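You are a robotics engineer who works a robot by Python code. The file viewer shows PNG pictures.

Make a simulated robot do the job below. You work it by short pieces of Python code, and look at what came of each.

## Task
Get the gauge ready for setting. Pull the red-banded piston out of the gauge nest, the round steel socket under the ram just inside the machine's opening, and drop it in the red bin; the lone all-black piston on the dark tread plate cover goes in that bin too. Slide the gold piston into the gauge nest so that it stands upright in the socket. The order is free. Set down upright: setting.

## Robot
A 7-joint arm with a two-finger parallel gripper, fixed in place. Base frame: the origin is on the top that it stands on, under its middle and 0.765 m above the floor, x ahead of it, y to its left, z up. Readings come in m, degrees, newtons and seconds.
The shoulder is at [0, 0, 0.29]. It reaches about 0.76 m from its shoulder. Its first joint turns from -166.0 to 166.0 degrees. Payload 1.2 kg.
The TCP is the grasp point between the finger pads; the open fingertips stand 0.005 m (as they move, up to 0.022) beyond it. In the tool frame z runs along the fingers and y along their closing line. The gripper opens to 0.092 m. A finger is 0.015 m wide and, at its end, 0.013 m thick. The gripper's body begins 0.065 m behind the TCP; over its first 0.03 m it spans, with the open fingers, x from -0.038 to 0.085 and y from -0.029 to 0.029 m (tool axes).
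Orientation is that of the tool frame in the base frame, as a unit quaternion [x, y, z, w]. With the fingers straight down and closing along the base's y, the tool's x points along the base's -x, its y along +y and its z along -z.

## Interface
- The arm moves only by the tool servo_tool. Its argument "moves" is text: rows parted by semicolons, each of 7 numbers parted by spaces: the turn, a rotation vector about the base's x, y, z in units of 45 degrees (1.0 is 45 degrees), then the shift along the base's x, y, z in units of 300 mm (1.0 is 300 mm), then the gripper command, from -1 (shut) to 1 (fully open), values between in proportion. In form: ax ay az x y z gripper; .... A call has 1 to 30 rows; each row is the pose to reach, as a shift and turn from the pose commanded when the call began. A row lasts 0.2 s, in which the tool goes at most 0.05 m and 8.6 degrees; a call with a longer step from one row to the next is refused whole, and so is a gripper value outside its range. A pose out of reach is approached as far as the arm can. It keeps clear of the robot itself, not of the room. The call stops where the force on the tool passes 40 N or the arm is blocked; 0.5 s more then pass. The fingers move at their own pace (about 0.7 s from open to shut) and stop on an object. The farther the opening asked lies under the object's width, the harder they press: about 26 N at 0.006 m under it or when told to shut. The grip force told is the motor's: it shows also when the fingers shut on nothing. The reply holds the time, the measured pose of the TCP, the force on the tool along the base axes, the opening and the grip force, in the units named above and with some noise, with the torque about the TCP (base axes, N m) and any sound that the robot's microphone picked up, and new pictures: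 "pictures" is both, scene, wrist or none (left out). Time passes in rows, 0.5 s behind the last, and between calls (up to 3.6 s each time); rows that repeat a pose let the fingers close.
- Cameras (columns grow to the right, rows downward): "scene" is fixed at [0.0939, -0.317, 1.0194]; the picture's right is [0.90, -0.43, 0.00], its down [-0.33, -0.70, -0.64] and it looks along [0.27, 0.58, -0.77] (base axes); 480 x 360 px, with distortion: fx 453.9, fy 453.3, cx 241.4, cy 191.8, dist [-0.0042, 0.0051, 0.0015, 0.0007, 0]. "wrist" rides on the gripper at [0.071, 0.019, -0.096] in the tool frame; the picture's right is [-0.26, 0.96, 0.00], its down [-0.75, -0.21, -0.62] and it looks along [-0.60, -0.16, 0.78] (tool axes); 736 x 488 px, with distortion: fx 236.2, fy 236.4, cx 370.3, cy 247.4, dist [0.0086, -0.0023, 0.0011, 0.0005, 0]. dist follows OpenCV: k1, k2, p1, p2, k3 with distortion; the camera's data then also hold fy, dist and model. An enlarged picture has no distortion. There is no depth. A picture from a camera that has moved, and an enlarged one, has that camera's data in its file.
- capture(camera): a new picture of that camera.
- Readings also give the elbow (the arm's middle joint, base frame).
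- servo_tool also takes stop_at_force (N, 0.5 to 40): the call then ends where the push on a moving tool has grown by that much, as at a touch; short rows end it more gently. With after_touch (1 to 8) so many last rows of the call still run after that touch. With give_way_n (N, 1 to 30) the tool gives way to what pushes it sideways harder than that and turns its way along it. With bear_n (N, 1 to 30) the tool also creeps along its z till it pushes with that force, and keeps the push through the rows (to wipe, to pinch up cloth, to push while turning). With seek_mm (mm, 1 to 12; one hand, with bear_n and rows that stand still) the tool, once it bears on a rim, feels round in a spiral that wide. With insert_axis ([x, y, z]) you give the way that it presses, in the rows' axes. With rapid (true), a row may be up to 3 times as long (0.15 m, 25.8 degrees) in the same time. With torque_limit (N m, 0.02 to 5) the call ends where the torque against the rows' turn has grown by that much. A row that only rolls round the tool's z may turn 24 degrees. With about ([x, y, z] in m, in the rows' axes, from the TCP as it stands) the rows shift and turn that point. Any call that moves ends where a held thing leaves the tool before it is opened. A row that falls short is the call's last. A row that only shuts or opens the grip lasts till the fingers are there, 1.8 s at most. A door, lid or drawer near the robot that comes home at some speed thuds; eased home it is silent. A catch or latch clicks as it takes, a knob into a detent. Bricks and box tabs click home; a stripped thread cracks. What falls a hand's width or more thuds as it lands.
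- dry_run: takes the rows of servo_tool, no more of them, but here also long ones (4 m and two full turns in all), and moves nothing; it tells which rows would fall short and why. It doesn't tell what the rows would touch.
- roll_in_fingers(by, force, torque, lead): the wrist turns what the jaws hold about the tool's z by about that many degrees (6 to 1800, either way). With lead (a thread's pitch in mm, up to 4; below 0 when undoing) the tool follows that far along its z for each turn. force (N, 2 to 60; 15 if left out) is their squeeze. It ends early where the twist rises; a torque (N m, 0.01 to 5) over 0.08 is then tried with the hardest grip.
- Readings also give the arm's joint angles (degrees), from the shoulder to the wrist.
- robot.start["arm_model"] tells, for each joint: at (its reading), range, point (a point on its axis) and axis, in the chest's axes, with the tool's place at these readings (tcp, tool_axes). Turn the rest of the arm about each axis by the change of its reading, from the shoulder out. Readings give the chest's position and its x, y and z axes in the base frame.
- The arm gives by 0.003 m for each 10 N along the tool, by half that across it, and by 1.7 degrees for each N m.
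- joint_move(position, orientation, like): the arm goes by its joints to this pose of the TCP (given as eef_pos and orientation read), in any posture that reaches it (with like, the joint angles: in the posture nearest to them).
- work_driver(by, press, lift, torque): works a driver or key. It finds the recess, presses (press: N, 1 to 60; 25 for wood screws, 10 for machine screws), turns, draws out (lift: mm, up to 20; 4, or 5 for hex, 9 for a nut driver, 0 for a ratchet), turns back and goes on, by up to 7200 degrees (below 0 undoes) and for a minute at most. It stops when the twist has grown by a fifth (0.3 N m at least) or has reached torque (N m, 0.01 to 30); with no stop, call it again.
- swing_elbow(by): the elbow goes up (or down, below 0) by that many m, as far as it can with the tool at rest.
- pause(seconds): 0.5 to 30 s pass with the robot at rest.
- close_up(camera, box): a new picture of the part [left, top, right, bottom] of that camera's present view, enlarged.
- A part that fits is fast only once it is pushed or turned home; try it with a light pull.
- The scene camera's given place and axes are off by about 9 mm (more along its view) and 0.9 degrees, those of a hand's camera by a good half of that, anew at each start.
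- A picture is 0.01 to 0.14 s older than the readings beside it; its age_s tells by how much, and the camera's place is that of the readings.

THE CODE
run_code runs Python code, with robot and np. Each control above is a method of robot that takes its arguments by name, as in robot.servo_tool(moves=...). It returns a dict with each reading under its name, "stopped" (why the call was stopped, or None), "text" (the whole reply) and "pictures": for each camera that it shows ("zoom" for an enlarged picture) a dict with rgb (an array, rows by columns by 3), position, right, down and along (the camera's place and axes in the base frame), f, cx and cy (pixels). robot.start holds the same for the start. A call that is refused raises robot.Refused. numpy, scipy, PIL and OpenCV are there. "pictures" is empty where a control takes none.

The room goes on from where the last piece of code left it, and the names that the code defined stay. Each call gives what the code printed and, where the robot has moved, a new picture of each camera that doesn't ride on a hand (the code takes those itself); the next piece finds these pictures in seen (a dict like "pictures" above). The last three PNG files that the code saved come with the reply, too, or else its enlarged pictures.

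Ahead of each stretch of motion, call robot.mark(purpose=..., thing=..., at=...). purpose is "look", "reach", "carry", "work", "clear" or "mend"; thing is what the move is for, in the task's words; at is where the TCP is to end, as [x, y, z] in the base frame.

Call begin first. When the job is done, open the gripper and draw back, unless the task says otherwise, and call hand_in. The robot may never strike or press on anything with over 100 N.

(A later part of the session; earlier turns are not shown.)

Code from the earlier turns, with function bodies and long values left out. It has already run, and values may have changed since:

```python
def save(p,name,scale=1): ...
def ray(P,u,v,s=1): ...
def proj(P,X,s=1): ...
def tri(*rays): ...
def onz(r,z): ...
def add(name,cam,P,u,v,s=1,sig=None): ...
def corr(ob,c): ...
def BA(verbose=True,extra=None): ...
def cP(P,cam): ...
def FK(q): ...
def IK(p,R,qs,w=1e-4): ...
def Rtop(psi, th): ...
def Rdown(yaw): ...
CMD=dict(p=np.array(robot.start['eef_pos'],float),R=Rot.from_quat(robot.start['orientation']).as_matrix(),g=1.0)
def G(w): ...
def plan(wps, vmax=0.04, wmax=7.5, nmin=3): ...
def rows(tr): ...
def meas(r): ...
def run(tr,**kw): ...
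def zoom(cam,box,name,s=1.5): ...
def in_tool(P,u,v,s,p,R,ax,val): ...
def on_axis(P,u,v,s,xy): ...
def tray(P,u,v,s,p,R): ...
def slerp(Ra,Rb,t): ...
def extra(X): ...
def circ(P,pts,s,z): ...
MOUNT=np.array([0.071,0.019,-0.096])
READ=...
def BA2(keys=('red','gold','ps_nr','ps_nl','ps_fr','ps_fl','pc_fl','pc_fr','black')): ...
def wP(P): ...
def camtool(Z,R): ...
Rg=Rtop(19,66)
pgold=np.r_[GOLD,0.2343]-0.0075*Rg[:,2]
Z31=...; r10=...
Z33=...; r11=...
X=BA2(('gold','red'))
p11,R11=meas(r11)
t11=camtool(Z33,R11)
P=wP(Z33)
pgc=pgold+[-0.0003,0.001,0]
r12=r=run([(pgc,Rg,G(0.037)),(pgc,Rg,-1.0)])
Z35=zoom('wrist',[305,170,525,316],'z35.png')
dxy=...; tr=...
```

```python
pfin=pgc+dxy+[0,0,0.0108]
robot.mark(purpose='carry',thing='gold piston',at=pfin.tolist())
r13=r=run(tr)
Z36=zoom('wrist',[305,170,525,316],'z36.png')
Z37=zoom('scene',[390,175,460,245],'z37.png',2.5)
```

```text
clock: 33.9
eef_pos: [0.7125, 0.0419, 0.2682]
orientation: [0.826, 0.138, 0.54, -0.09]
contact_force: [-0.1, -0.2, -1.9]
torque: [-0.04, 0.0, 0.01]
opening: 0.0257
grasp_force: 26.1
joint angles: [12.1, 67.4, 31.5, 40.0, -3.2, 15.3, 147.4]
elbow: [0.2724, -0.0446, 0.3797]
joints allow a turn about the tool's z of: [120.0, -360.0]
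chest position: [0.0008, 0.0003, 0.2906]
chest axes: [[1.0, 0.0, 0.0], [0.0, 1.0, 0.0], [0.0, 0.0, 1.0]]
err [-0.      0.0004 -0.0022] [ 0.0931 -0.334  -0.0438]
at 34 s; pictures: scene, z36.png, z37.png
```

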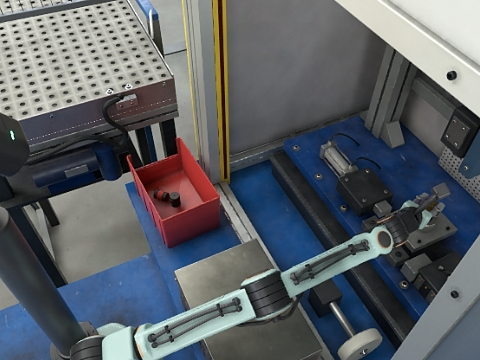

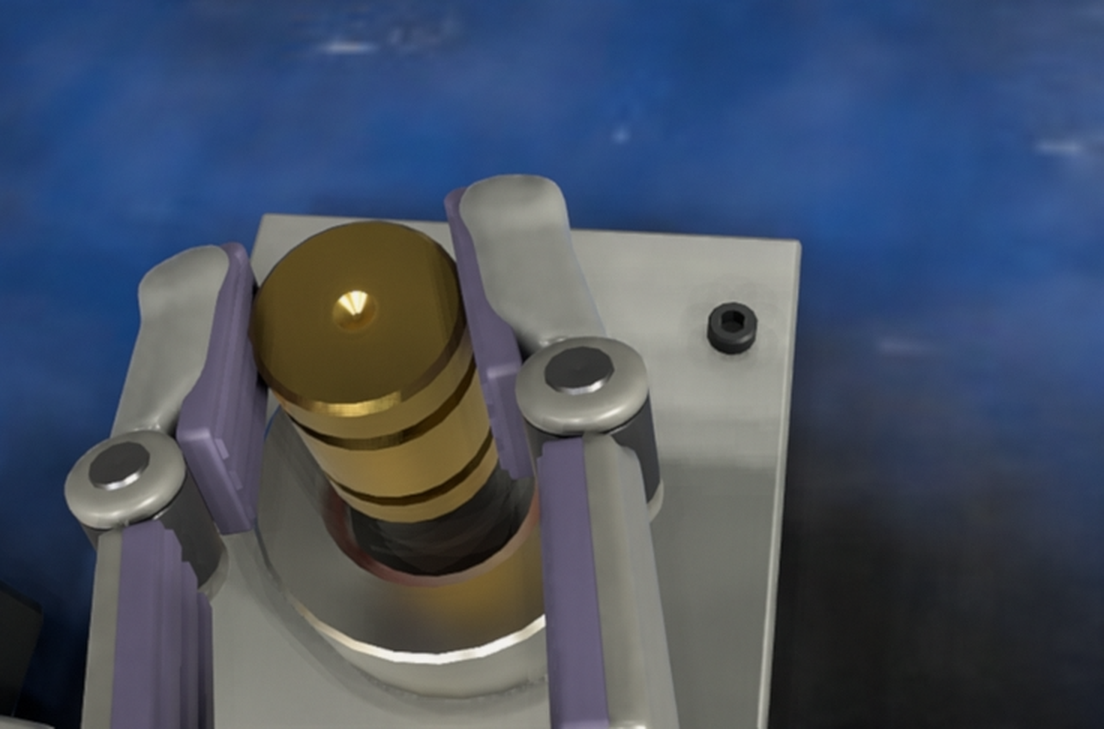

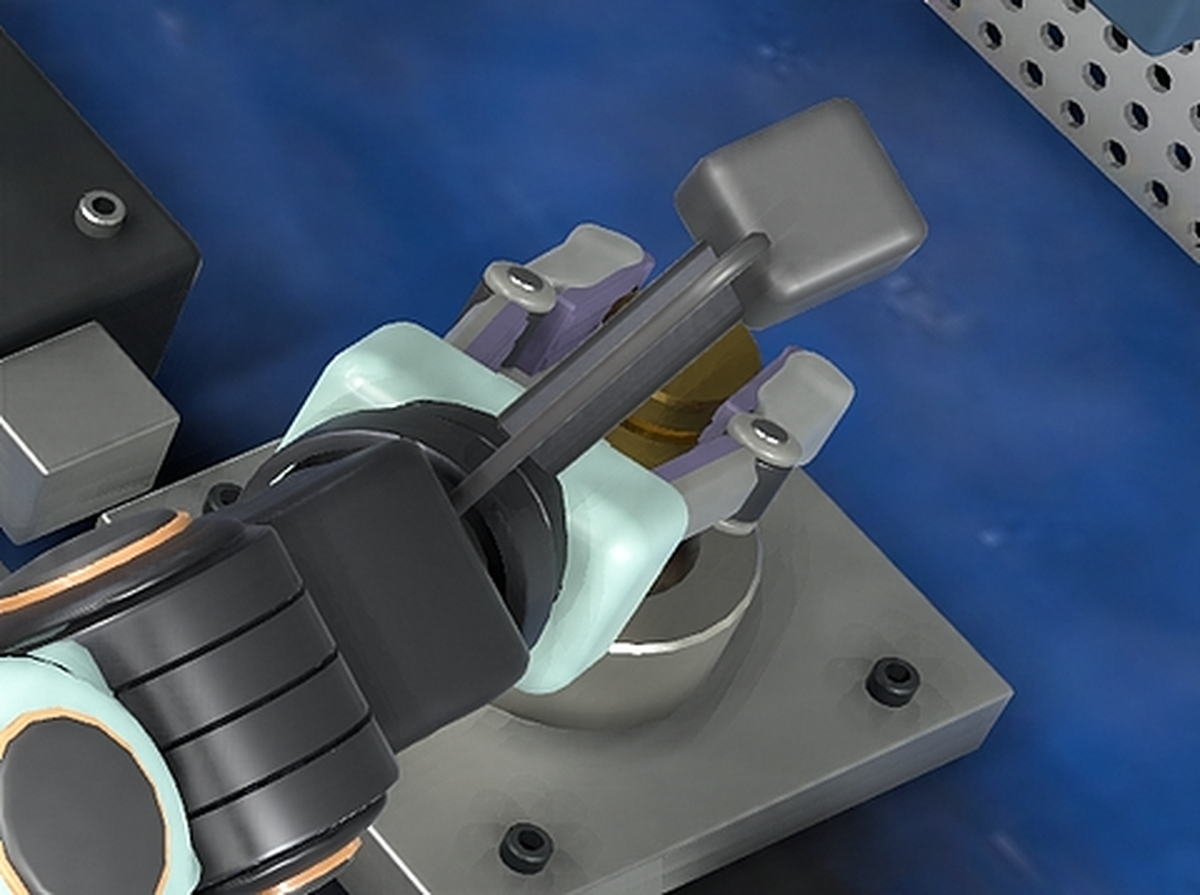

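```python
add('ps_fr','w',Z36,733,321,1.5,0.002); add('pc_fl','w',Z36,264,214,1.5,0.003); add('pc_fr','w',Z36,801,241,1.5,0.003)
add('gold','w',Z35,353,310,1.5,0.002); add('ps_fr','w',Z35,1081,287,1.5,0.002); add('pc_fl','w',Z35,425,159,1.5,0.003)
READ[tuple(np.round(Z36['position'],4))]=meas(r13); READ[tuple(np.round(Z35['position'],4))]=meas(r12)
X=BA2(('gold','red'))
Pa,Pb=wP(Z35),wP(Z36)
dist=np.linalg.norm(X['gold']-Pa['position'])
o,d=ray(Pb,354,310,1.5); gt=o+d*dist; print('gold top now',gt,'offset',gt[:2]-X['red'][:2])
print('ring',circ(Pb,[(257,520),(300,612),(360,650),(430,664),(500,650),(543,627),(275,412)],1.5,0.222),circ(Pb,[(325,503),(360,563),(440,586),(500,560),(533,515)],1.5,0.222))
print(camtool(Z35,meas(r12)[1]),camtool(Z36,meas(r13)[1]),CMD['p'])
```

```text
{'s': array([0.0039, 0.0036, 0.0003, 0.0043, 0.0075, 0.003 ]), 'w': array([-0.0029, -0.0002, -0.0098,  0.0026, -0.0026,  0.0013])} (array([ 0.009 , -0.0302, -0.0204]), array([ 0.009 ,  0.0301, -0.0204]), array([ 0.009 , -0.0558, -0.0362]))
gold [0.731  0.0847 0.2358] [0.0013 0.0006 0.0018] [1.1, 0.6, 0.3, 0.3, 0.5, 0.2, 0.8, 0.4, 0.2]
red [0.7198 0.0429 0.2466] [0.0014 0.0006 0.0019] [0.9, 0.3, 0.2, 0.3]
gold top now [0.7209 0.0441 0.269 ] offset [0.0011 0.0012]
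ring (array([0.72  , 0.0428]), np.float64(0.02771551225938456)) (array([0.7191, 0.0431]), np.float64(0.01600150304674504))
[0.724  0.0819 0.2357] [0.7138 0.0414 0.2689] [0.7125 0.0415 0.2704]
at 34 s; pictures: none, as the robot has not moved
```

```python
pc=CMD['p'].copy(); cx=np.array([-0.001,-0.0011,0])
dz=[0.002,0.005,0.008,0.011,0.014,0.017,0.019,0.0205,0.0215,0.0223,0.023,0.0237,0.0244,0.025]
tr=[(pc+cx*min(1,(i+1)/2)-[0,0,z],Rg,-1.0) for i,z in enumerate(dz)]
robot.mark(purpose='carry',thing='gold piston',at=(pc+cx-[0,0,0.0224]).tolist())
r14=r=run(tr,stop_at_force=4)
print(r['stopped'])
Z38=zoom('wrist',[305,170,525,316],'z38.png')
Z39=zoom('scene',[390,175,460,245],'z39.png',2.5)
```

```text
clock: 37.2
eef_pos: [0.712, 0.0394, 0.2466]
orientation: [0.826, 0.138, 0.54, -0.09]
contact_force: [0.4, 0.8, 0.3]
torque: [-0.03, -0.03, -0.01]
opening: 0.0257
grasp_force: 25.8
joint angles: [13.1, 68.5, 31.6, 42.9, -4.2, 11.9, 146.5]
elbow: [0.2794, -0.0477, 0.3734]
joints allow a turn about the tool's z of: [120.0, -360.0]
chest position: [0.0008, 0.0003, 0.2906]
chest axes: [[1.0, 0.0, 0.0], [0.0, 1.0, 0.0], [0.0, 0.0, 1.0]]
stopped in row 14: the force on the tool changed by as much as was asked; the commanded pose now lies on the row's line, as far along as the tool got
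err [ 0.0005 -0.001   0.0012] [ 0.0931 -0.334  -0.0438]
stopped in row 14: the force on the tool changed by as much as was asked; the commanded pose now lies on the row's line, as far along as the tool got
at 37 s; pictures: scene, z38.png, z39.png
```

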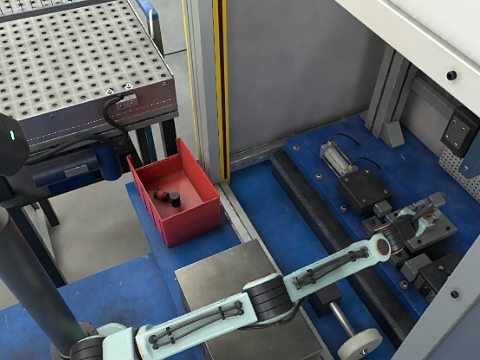

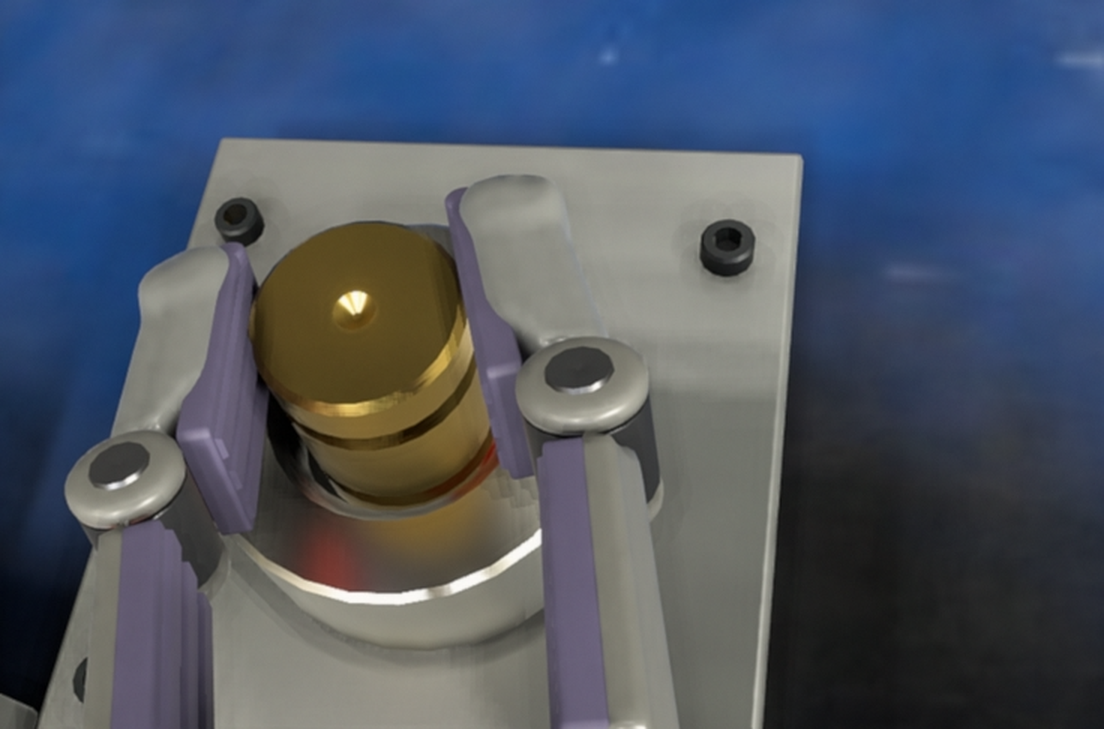

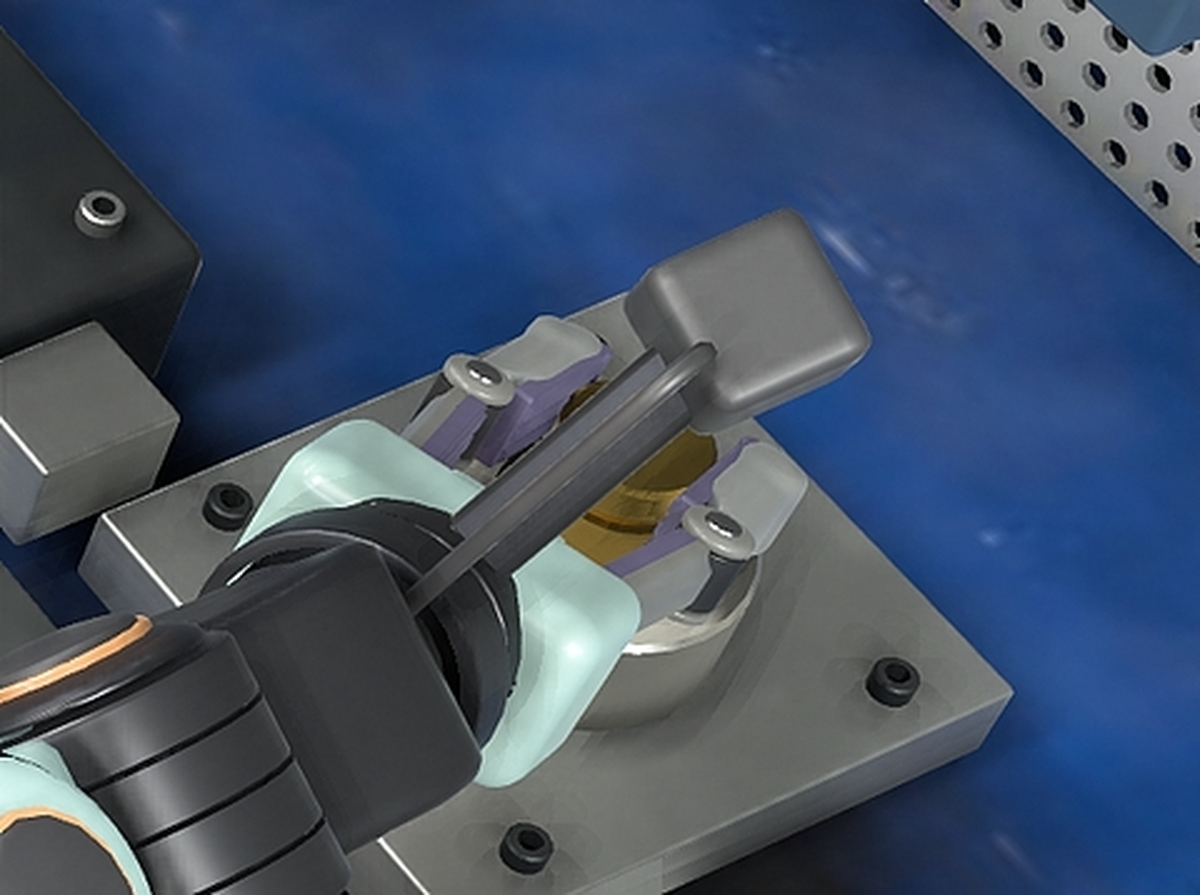

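```python
CMD['R']=Rg; CMD['p']=pc+cx-[0,0,0.0222]
ph=CMD['p'].copy()
pend=np.array([0.335,0.02,0.35]); Re=Rtop(19,40)
robot.mark(purpose='clear',thing='gold piston',at=pend.tolist())
r=run([(ph,Rg,G(0.048))])
Z40=zoom('wrist',[305,170,525,316],'z40.png')
wps=[(ph-0.045*Rg[:,2]+[0,0,0.006],Rg,G(0.05)),([0.55,0.02,0.31],slerp(Rg,Re,0.3),G(0.07)),(pend,Re,1.0)]
tr=plan(wps,vmax=0.035); print(np.array([t[0] for t in tr]))
d=robot.dry_run(moves=rows(tr)); print(d['text'])
if 'every row' in d['text'] and r['opening']>0.044:
    r15=r=run(tr)
    Z41=zoom('scene',[395,185,455,245],'z41.png',2.5)
    Z42=zoom('scene',[115,130,245,240],'z42.png',1.5)
```

```text
clock: 38.0
eef_pos: [0.712, 0.0394, 0.2464]
orientation: [0.826, 0.138, 0.54, -0.09]
contact_force: [-0.5, -0.5, 0.2]
mean force: [-0.2, 0.04, -0.11]
torque: [-0.02, 0.02, -0.01]
opening: 0.0477
grasp_force: 0.0
joint angles: [13.1, 68.5, 31.6, 42.9, -4.2, 11.9, 146.5]
elbow: [0.2794, -0.0477, 0.3734]
joints allow a turn about the tool's z of: [120.0, -360.0]
chest position: [0.0008, 0.0003, 0.2906]
chest axes: [[1.0, 0.0, 0.0], [0.0, 1.0, 0.0], [0.0, 0.0, 1.0]]
err [ 0.0005 -0.001  -0.0018] [ 0.0931 -0.334  -0.0438]
[[0.7032 0.0367 0.2542]
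 [0.6857 0.0299 0.2657]
 [0.6562 0.0252 0.2793]
 [0.6251 0.0226 0.2901]
 [0.5935 0.0209 0.2992]
 [0.5616 0.0201 0.3072]
 [0.5295 0.02   0.3148]
 [0.4973 0.02   0.322 ]
 [0.4651 0.02   0.3289]
 [0.4327 0.02   0.3352]
 [0.4003 0.02   0.3409]
 [0.3677 0.02   0.3458]
 [0.3459 0.02   0.3487]
 [0.335  0.02   0.35  ]]
every row is in reach
clock: 42.0
eef_pos: [0.335, 0.0185, 0.3476]
orientation: [0.927, 0.153, 0.339, -0.056]
contact_force: [-0.4, 0.0, -0.2]
torque: [-0.04, 0.05, 0.0]
opening: 0.0914
grasp_force: 0.0
joint angles: [32.0, -14.4, 16.0, 127.5, -28.5, 27.7, 168.2]
elbow: [-0.0329, 0.0279, 0.5787]
joints allow a turn about the tool's z of: [0.0, -40.0]
chest position: [0.0008, 0.0003, 0.2906]
chest axes: [[1.0, 0.0, 0.0], [0.0, 1.0, 0.0], [0.0, 0.0, 1.0]]
err [ 0.     -0.0015 -0.0024] [ 0.0616 -0.1643 -0.2539]
at 42 s; pictures: scene, z40.png, z41.png, z42.png
```

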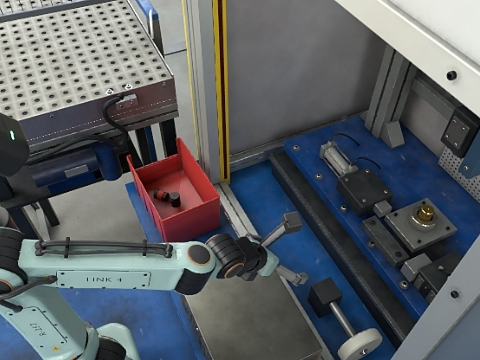

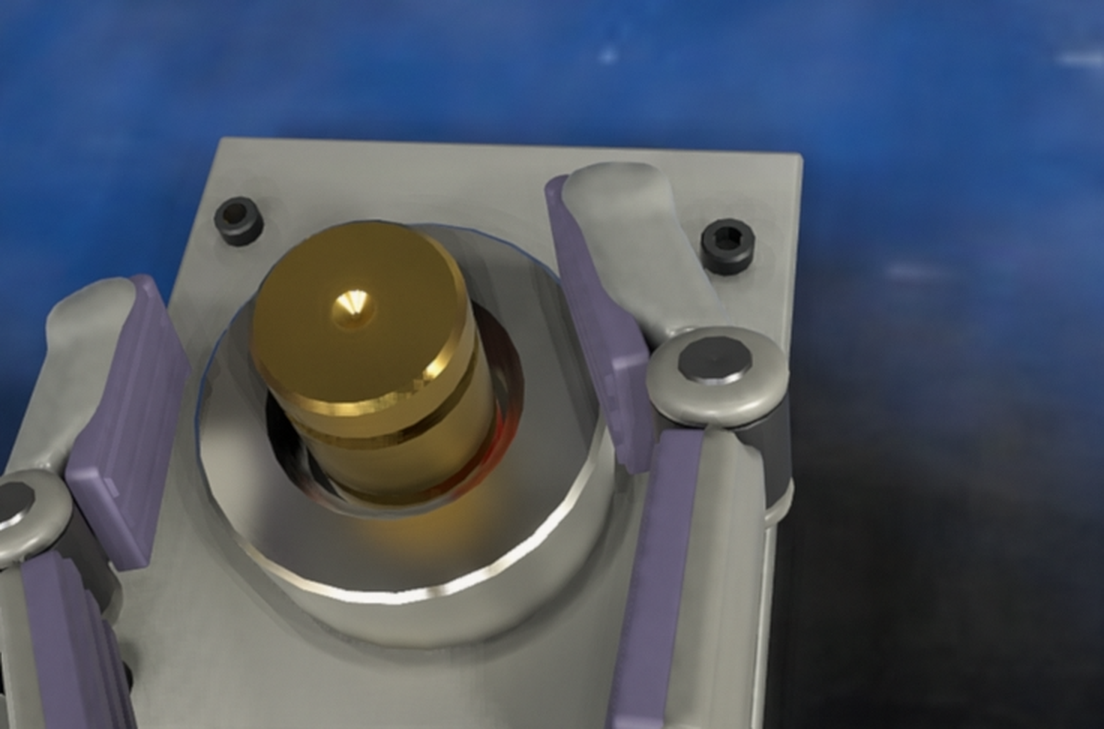

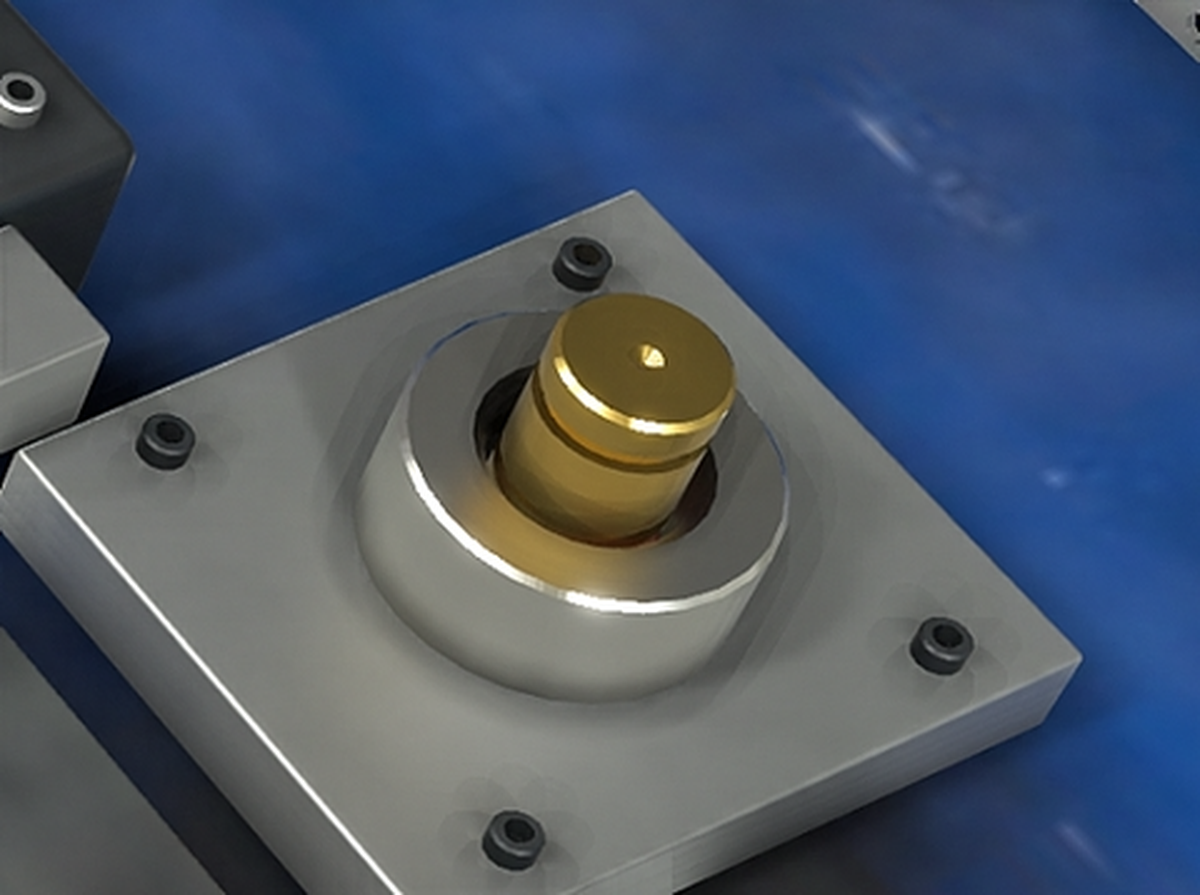

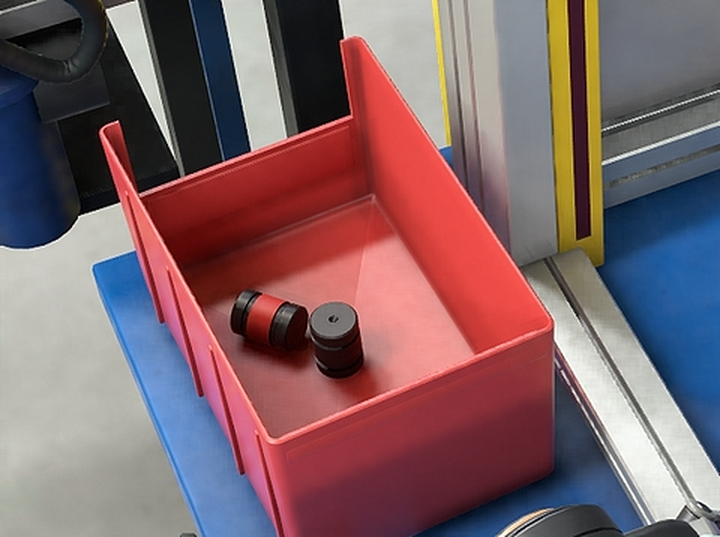

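Request:
hand_in()

```text
Handed in.
```

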